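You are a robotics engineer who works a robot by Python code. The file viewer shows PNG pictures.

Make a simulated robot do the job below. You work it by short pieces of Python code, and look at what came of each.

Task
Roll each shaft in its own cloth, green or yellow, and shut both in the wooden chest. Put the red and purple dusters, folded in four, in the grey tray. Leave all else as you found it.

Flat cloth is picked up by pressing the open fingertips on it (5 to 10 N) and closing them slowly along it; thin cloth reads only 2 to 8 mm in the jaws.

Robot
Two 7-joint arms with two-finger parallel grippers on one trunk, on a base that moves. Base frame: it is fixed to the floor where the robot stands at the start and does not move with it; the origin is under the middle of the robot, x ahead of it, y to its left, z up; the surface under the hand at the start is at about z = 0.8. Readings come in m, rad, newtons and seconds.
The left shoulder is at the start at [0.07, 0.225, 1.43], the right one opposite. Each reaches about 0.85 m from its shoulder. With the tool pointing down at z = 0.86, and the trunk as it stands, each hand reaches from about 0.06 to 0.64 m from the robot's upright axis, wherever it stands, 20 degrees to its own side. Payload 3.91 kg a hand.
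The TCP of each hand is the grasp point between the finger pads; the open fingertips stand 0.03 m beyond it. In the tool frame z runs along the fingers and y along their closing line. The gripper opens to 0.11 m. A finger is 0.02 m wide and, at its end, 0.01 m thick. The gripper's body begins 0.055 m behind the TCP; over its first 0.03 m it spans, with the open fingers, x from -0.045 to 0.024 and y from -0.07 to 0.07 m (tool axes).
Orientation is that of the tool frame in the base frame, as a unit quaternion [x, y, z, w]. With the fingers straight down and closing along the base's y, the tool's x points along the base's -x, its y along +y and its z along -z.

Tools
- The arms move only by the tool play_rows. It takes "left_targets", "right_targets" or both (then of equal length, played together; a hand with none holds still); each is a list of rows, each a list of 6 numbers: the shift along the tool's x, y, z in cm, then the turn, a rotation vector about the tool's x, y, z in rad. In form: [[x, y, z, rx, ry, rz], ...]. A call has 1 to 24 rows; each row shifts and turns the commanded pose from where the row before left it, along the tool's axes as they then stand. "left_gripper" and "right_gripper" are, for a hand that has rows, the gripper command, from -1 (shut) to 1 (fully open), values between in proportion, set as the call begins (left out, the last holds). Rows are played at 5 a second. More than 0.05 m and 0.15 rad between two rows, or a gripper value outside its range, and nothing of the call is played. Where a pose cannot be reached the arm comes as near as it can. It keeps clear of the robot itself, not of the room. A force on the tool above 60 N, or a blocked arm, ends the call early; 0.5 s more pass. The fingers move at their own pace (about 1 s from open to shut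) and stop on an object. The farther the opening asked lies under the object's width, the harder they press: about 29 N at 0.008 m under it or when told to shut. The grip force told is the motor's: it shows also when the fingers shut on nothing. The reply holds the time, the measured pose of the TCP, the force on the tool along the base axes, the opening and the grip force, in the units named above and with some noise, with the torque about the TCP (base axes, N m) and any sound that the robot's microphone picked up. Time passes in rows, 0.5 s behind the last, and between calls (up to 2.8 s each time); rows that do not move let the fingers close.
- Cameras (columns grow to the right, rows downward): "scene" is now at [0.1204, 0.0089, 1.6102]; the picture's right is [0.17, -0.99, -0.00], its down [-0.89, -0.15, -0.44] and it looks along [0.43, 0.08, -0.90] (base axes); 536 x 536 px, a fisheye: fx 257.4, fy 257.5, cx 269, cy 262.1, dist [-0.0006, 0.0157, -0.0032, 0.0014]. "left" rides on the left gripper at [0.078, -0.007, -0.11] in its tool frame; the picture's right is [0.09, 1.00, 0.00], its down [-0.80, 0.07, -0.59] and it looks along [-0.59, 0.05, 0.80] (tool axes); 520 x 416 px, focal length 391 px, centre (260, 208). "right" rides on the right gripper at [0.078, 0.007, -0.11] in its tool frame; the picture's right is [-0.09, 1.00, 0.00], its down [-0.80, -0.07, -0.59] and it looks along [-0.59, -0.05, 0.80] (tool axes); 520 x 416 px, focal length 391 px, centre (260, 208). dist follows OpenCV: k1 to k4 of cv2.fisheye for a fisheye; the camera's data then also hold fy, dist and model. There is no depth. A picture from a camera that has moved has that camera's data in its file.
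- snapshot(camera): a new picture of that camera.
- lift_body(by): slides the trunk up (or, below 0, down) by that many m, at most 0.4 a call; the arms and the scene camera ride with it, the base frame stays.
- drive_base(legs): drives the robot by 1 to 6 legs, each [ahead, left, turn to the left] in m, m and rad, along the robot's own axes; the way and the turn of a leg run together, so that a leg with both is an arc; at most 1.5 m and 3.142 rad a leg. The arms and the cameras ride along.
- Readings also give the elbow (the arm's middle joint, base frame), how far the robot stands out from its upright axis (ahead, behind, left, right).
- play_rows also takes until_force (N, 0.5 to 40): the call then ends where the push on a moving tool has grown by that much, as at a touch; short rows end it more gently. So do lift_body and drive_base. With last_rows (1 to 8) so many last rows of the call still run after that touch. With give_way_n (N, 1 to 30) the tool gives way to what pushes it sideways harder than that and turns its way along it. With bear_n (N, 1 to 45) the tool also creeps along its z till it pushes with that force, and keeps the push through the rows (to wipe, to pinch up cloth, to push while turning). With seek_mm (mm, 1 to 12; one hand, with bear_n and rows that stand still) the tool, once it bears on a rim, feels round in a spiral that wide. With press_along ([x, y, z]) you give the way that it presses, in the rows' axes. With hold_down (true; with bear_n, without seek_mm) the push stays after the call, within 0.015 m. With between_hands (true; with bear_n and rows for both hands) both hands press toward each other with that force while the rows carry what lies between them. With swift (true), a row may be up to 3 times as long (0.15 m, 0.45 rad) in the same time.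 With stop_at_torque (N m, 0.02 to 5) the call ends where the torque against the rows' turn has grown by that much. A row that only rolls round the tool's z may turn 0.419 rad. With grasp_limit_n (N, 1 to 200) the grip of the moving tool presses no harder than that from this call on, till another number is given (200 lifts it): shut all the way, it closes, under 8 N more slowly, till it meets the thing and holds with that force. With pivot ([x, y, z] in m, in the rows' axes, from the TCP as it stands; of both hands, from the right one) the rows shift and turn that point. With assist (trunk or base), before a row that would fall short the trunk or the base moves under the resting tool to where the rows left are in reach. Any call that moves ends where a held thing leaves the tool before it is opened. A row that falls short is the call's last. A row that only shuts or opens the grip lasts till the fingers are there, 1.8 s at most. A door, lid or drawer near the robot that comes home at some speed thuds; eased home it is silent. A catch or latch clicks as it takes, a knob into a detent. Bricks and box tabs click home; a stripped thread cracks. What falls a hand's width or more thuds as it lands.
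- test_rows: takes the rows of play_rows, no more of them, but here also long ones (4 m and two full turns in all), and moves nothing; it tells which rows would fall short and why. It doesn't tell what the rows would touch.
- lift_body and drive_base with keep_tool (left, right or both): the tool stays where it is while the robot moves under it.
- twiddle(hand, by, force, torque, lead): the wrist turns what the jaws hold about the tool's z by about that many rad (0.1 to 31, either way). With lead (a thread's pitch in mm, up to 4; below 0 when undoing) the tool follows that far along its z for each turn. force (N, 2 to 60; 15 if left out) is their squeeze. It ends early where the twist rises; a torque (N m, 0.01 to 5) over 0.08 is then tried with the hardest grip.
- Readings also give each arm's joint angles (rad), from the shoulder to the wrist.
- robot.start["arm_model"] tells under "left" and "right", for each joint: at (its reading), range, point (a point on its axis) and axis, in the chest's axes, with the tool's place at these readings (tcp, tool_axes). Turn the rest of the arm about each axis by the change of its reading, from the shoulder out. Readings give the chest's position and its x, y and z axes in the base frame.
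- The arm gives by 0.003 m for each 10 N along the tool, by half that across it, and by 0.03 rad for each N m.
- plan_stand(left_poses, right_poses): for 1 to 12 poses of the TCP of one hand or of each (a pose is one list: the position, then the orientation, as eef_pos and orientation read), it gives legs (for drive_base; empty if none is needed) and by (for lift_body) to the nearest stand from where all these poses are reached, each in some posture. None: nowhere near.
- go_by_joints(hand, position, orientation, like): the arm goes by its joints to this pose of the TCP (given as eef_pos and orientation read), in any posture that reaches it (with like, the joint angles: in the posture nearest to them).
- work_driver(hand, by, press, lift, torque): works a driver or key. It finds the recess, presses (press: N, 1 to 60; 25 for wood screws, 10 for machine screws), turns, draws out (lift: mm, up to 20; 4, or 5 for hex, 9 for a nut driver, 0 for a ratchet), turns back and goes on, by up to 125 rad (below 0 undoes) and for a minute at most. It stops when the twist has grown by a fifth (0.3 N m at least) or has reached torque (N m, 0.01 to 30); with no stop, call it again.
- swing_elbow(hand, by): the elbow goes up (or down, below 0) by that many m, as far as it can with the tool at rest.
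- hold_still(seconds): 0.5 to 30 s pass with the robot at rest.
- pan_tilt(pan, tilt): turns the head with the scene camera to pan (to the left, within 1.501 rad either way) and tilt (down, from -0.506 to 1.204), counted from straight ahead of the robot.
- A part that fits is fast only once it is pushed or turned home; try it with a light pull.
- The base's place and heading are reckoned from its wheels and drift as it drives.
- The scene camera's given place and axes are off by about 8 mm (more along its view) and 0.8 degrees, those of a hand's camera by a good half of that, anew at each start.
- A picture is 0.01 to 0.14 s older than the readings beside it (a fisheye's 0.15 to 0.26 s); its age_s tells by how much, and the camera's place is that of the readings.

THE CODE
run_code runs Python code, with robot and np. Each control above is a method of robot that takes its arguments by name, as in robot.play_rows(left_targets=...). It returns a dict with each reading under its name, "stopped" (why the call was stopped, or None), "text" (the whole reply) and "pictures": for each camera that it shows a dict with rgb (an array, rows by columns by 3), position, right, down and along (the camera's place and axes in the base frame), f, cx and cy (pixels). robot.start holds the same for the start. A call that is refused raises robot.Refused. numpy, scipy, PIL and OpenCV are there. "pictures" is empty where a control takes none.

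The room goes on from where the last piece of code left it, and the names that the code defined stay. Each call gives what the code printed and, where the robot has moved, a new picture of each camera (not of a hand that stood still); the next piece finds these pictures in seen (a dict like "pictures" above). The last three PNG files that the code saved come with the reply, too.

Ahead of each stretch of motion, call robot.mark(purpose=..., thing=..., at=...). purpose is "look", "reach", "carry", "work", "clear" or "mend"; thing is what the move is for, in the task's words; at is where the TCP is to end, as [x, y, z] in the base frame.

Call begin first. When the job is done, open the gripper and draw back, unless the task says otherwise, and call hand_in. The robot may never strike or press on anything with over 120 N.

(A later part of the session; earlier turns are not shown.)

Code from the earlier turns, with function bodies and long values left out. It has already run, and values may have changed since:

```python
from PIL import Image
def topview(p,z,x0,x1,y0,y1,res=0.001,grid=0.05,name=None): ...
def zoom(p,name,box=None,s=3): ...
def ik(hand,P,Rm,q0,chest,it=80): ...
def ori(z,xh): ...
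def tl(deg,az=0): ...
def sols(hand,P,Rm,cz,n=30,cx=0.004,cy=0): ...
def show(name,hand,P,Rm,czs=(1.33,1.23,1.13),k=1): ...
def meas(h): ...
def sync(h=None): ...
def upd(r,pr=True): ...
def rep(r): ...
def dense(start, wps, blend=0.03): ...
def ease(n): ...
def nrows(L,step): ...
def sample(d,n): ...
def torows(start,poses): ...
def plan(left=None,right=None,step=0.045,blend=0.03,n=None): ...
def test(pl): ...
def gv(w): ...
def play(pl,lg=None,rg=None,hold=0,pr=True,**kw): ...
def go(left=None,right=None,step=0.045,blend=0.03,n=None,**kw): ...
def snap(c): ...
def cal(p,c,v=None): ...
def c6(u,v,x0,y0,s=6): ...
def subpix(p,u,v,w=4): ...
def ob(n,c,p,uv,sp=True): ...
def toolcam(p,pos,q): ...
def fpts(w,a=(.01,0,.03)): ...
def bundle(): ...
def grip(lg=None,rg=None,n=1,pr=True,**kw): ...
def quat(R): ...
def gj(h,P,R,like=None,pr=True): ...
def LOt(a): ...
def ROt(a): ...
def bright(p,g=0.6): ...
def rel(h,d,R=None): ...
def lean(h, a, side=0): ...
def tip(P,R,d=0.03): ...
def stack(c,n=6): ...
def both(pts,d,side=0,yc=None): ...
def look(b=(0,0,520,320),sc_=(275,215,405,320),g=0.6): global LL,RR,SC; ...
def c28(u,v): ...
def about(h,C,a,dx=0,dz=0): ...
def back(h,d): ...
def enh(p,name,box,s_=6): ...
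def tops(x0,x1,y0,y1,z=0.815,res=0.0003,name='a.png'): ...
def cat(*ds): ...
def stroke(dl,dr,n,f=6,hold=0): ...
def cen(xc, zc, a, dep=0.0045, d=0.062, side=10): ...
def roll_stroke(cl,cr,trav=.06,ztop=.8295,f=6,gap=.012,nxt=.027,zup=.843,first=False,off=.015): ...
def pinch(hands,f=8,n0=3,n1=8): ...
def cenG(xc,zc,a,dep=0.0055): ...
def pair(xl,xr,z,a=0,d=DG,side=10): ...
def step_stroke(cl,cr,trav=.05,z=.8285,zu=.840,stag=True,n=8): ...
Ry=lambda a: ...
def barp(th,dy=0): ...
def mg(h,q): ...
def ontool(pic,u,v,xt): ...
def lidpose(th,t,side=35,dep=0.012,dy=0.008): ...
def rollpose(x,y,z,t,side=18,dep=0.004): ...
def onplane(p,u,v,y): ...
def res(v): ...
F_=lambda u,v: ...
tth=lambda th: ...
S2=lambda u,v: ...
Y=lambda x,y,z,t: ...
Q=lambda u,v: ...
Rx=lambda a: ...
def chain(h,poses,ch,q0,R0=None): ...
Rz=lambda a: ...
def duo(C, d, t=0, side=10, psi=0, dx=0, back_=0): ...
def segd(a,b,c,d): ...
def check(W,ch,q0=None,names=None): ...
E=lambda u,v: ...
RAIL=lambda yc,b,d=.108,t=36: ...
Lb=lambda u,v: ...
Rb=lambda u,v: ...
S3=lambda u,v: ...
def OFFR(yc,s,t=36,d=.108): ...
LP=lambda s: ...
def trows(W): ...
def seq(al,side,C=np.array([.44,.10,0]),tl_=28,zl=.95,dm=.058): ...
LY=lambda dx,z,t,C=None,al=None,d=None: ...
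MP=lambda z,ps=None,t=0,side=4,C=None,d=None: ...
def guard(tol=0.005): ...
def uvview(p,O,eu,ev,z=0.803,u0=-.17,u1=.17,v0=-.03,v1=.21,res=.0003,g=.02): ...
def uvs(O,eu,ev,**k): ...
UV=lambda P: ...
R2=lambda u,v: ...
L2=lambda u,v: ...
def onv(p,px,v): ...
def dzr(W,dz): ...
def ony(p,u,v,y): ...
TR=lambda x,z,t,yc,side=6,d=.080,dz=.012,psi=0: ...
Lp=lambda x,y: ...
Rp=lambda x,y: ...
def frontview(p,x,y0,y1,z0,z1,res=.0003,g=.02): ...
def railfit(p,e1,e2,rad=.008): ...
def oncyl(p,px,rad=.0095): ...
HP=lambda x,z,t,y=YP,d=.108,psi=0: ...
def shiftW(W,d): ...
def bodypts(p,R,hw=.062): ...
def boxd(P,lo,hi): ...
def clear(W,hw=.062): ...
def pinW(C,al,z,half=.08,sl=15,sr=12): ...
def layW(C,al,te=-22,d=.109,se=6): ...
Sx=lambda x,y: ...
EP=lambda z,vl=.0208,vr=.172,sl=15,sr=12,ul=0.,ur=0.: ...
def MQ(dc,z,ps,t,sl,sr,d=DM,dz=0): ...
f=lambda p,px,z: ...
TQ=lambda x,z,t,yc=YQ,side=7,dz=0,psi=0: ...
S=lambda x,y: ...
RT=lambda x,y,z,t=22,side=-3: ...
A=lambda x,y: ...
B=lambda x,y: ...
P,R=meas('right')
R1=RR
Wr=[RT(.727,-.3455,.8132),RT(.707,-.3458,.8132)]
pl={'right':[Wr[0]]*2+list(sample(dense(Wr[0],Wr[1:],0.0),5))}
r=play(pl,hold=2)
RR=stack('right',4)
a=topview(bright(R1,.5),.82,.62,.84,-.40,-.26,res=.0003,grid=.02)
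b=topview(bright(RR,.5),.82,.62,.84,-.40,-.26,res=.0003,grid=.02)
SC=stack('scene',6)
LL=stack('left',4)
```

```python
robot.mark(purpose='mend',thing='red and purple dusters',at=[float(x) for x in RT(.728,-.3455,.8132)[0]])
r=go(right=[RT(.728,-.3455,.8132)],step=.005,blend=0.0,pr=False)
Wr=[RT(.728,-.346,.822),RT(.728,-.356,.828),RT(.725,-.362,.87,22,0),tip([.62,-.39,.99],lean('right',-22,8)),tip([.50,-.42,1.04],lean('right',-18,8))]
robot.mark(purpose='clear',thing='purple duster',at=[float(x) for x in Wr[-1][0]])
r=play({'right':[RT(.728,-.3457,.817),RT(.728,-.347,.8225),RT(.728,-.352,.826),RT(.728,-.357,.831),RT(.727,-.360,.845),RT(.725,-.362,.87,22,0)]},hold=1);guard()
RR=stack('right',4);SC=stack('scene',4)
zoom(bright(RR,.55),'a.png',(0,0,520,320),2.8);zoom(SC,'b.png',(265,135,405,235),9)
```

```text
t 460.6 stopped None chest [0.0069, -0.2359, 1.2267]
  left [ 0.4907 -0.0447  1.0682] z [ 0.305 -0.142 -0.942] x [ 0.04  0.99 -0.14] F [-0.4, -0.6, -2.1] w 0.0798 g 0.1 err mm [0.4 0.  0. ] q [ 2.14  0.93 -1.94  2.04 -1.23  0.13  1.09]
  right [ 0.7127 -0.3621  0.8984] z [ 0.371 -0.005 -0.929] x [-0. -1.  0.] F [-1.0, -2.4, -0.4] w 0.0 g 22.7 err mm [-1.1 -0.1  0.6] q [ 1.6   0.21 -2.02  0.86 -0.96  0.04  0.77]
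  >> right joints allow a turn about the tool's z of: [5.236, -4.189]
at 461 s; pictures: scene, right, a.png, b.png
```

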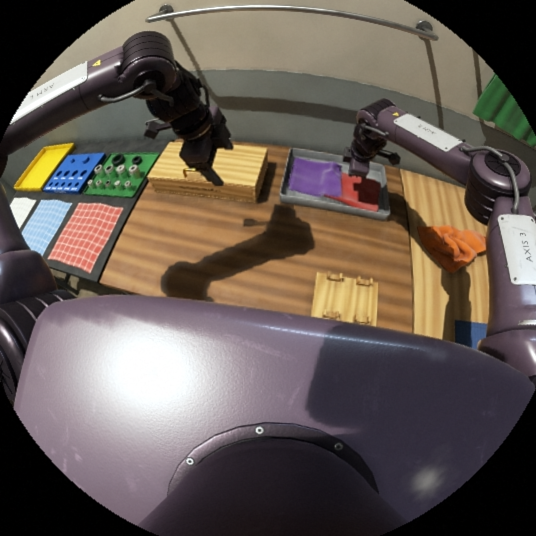

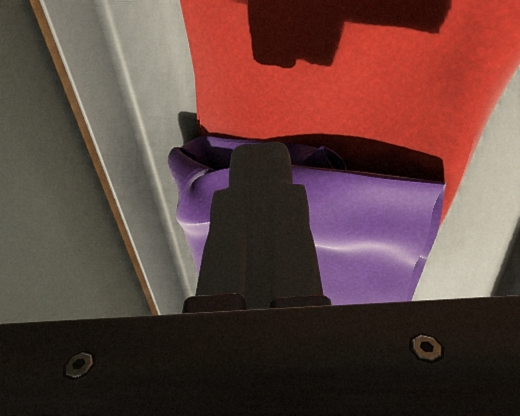

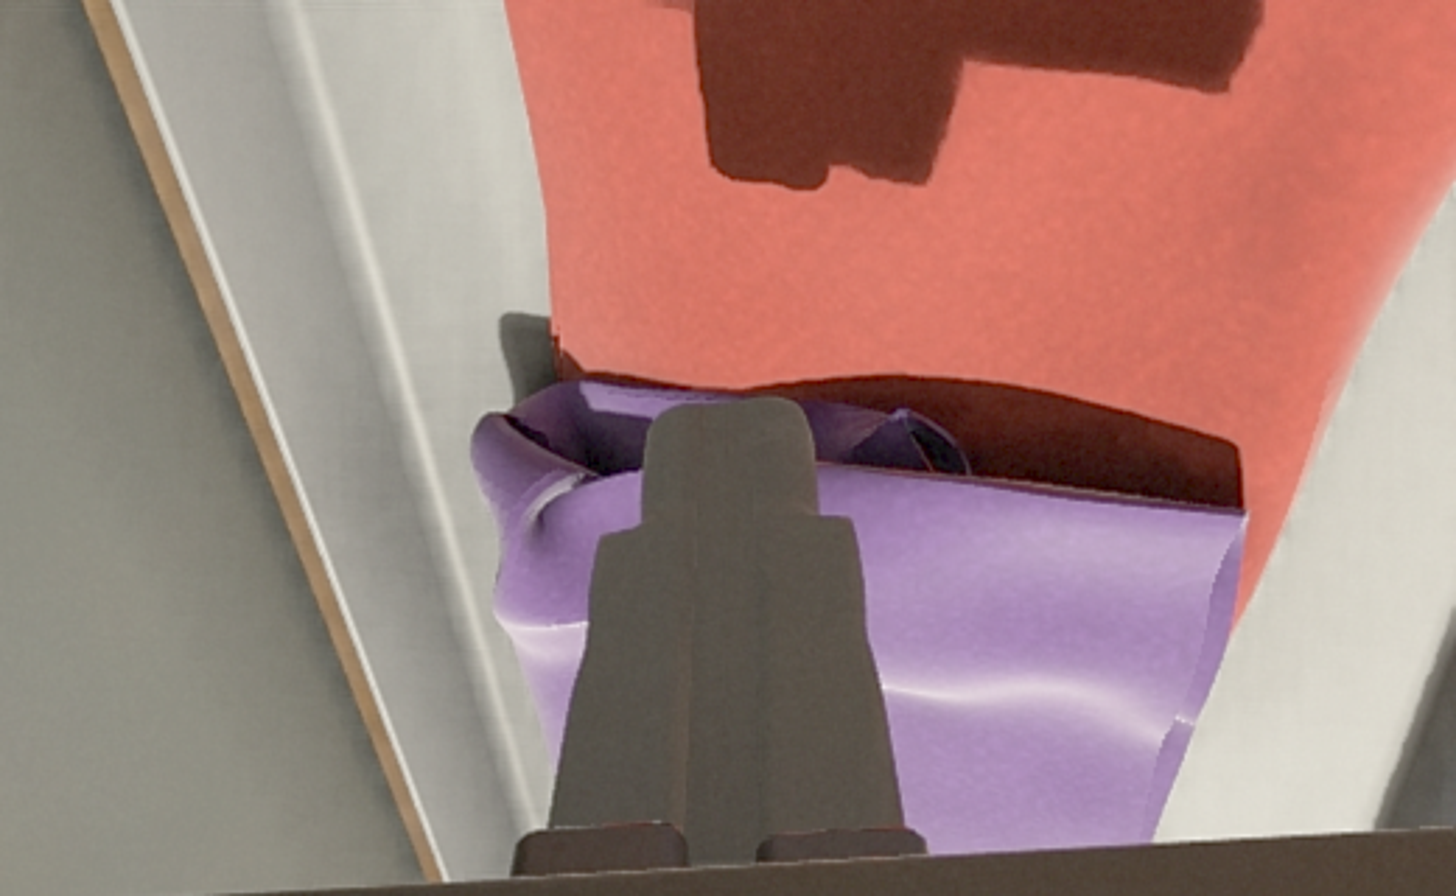

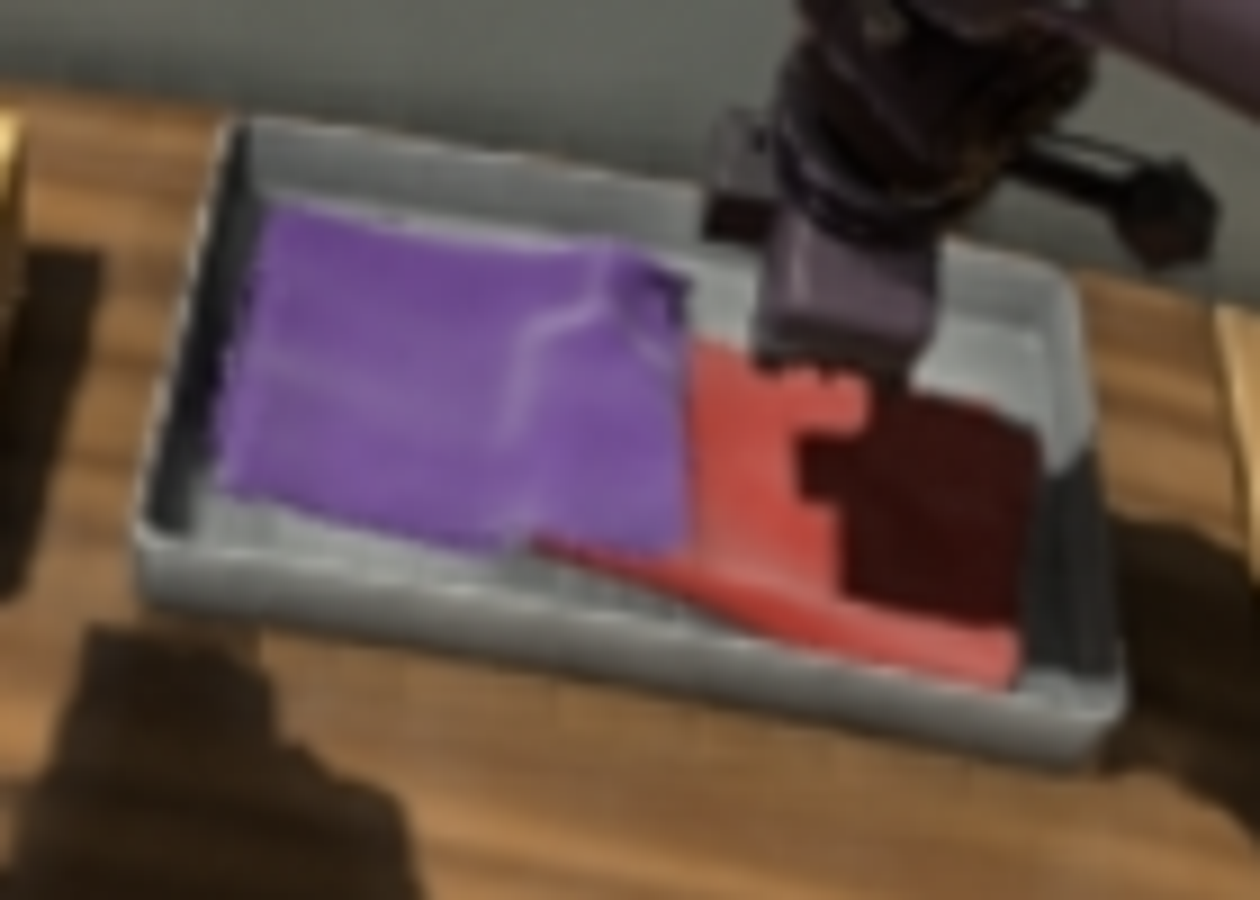

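```python
Wr=[tip([.70,-.37,.93],lean('right',-22,3)),tip([.60,-.40,1.0],lean('right',-20,8)),tip([.50,-.43,1.04],lean('right',-18,8))]
pl=plan(right=Wr,step=.035);r=test(pl)
if 'every row' in r['text']:
    robot.mark(purpose='clear',thing='purple duster',at=[float(x) for x in Wr[-1][0]])
    r=play(pl,rg=.08,hold=2);guard()
SC=stack('scene',8);RR=stack('right',4);LL=stack('left',4)
zoom(SC,'a.png',(20,90,536,340),2.8)
Image.fromarray(topview(bright(SC,.8),.812,.58,.88,-.53,.31,res=.0006,grid=.05)).save('b.png')
zoom(bright(RR,.65),'c.png',(0,0,520,320),2.6)
```

```text
test: every row is in reach
t 464.6 stopped None chest [0.0057, -0.237, 1.2284]
  left [ 0.4908 -0.0456  1.0685] z [ 0.305 -0.142 -0.942] x [ 0.04  0.99 -0.14] F [0.0, -1.2, -0.1] w 0.0798 g 0.1 err mm [ 0.5 -0.9  0.3] q [ 2.14  0.93 -1.94  2.04 -1.23  0.13  1.09]
  right [ 0.4904 -0.434   1.0686] z [ 0.303  0.139 -0.943] x [ 0.04 -0.99 -0.13] F [-0.5, -2.3, -0.7] w 0.0801 g 0.0 err mm [-0.4  0.2  0.3] q [ 2.1   1.   -1.88  2.06 -1.28  0.1   1.07]
  >> right joints allow a turn about the tool's z of: [1.92, -4.189]
at 465 s; pictures: scene, right, a.png, b.png, c.png
```

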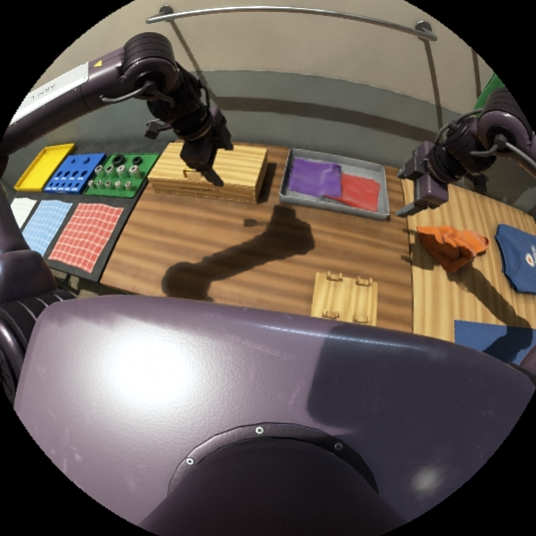

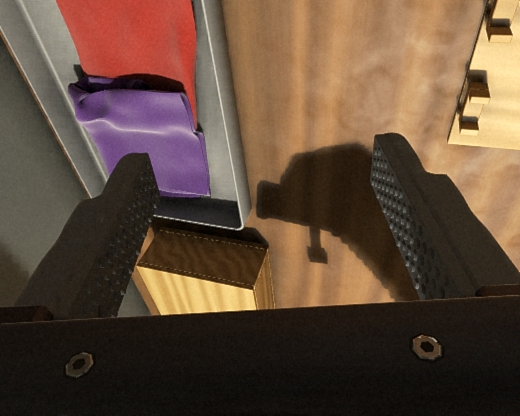

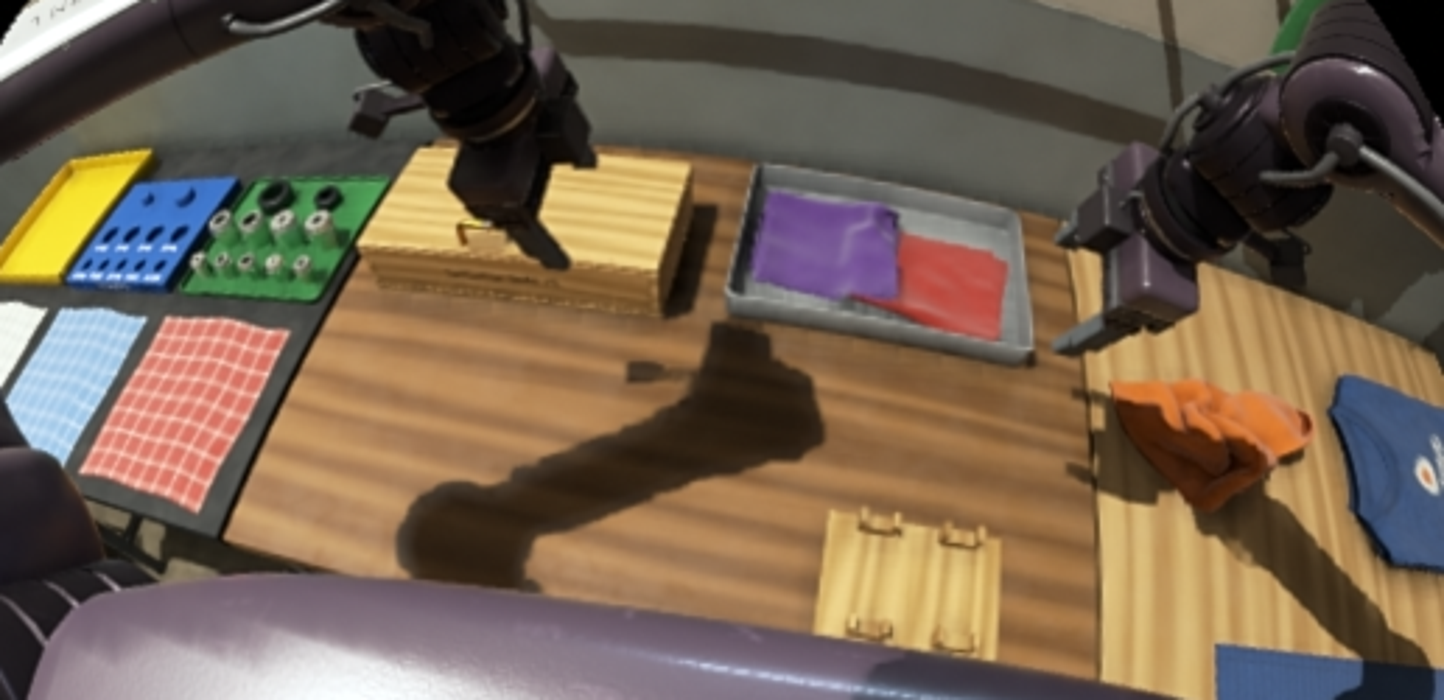

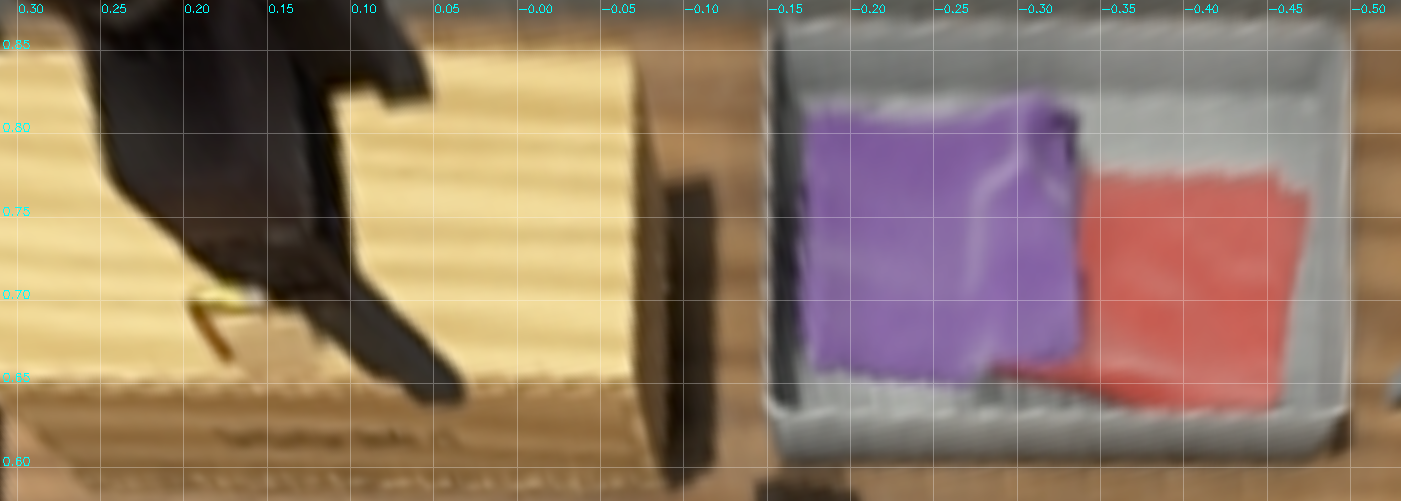

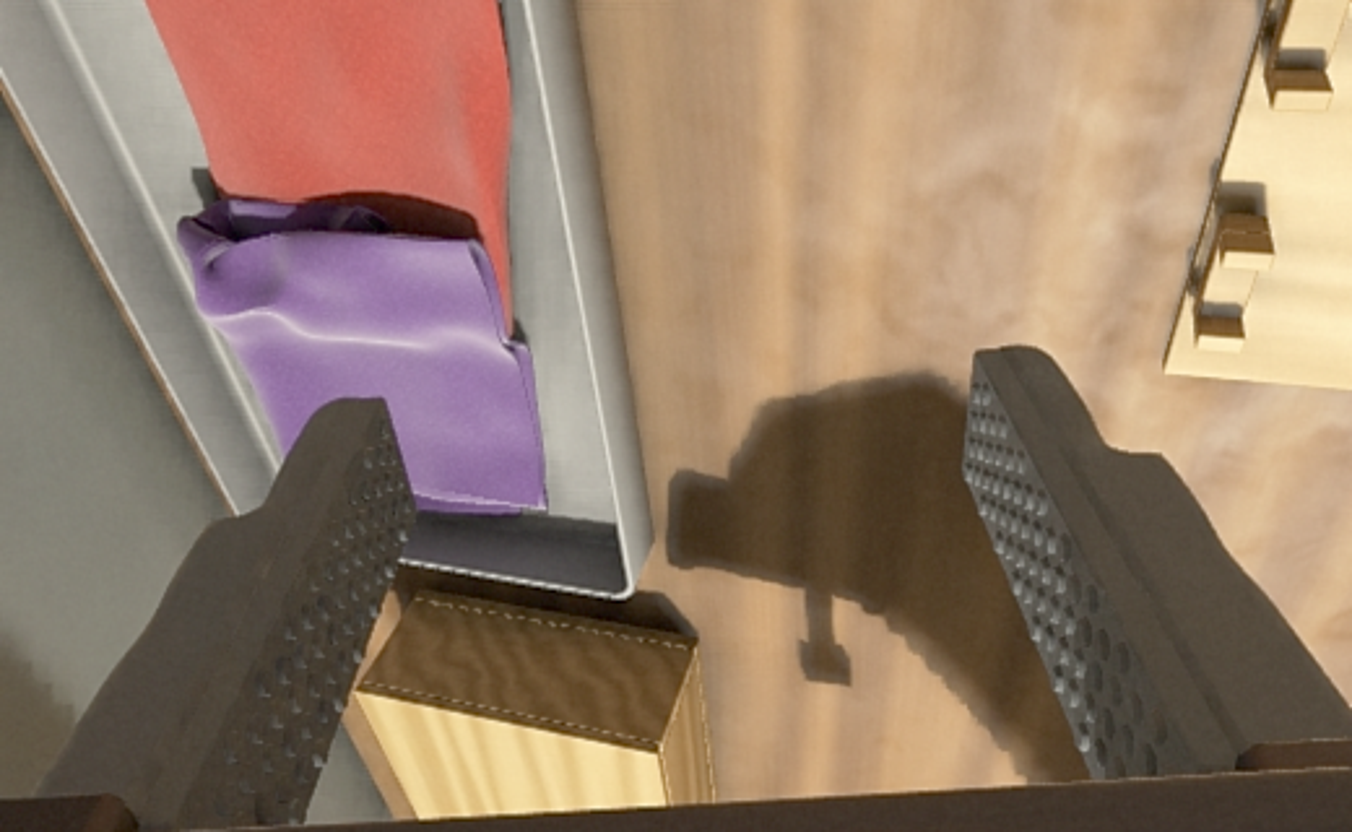

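Request:
hand_in()

```text
Handed in.
```

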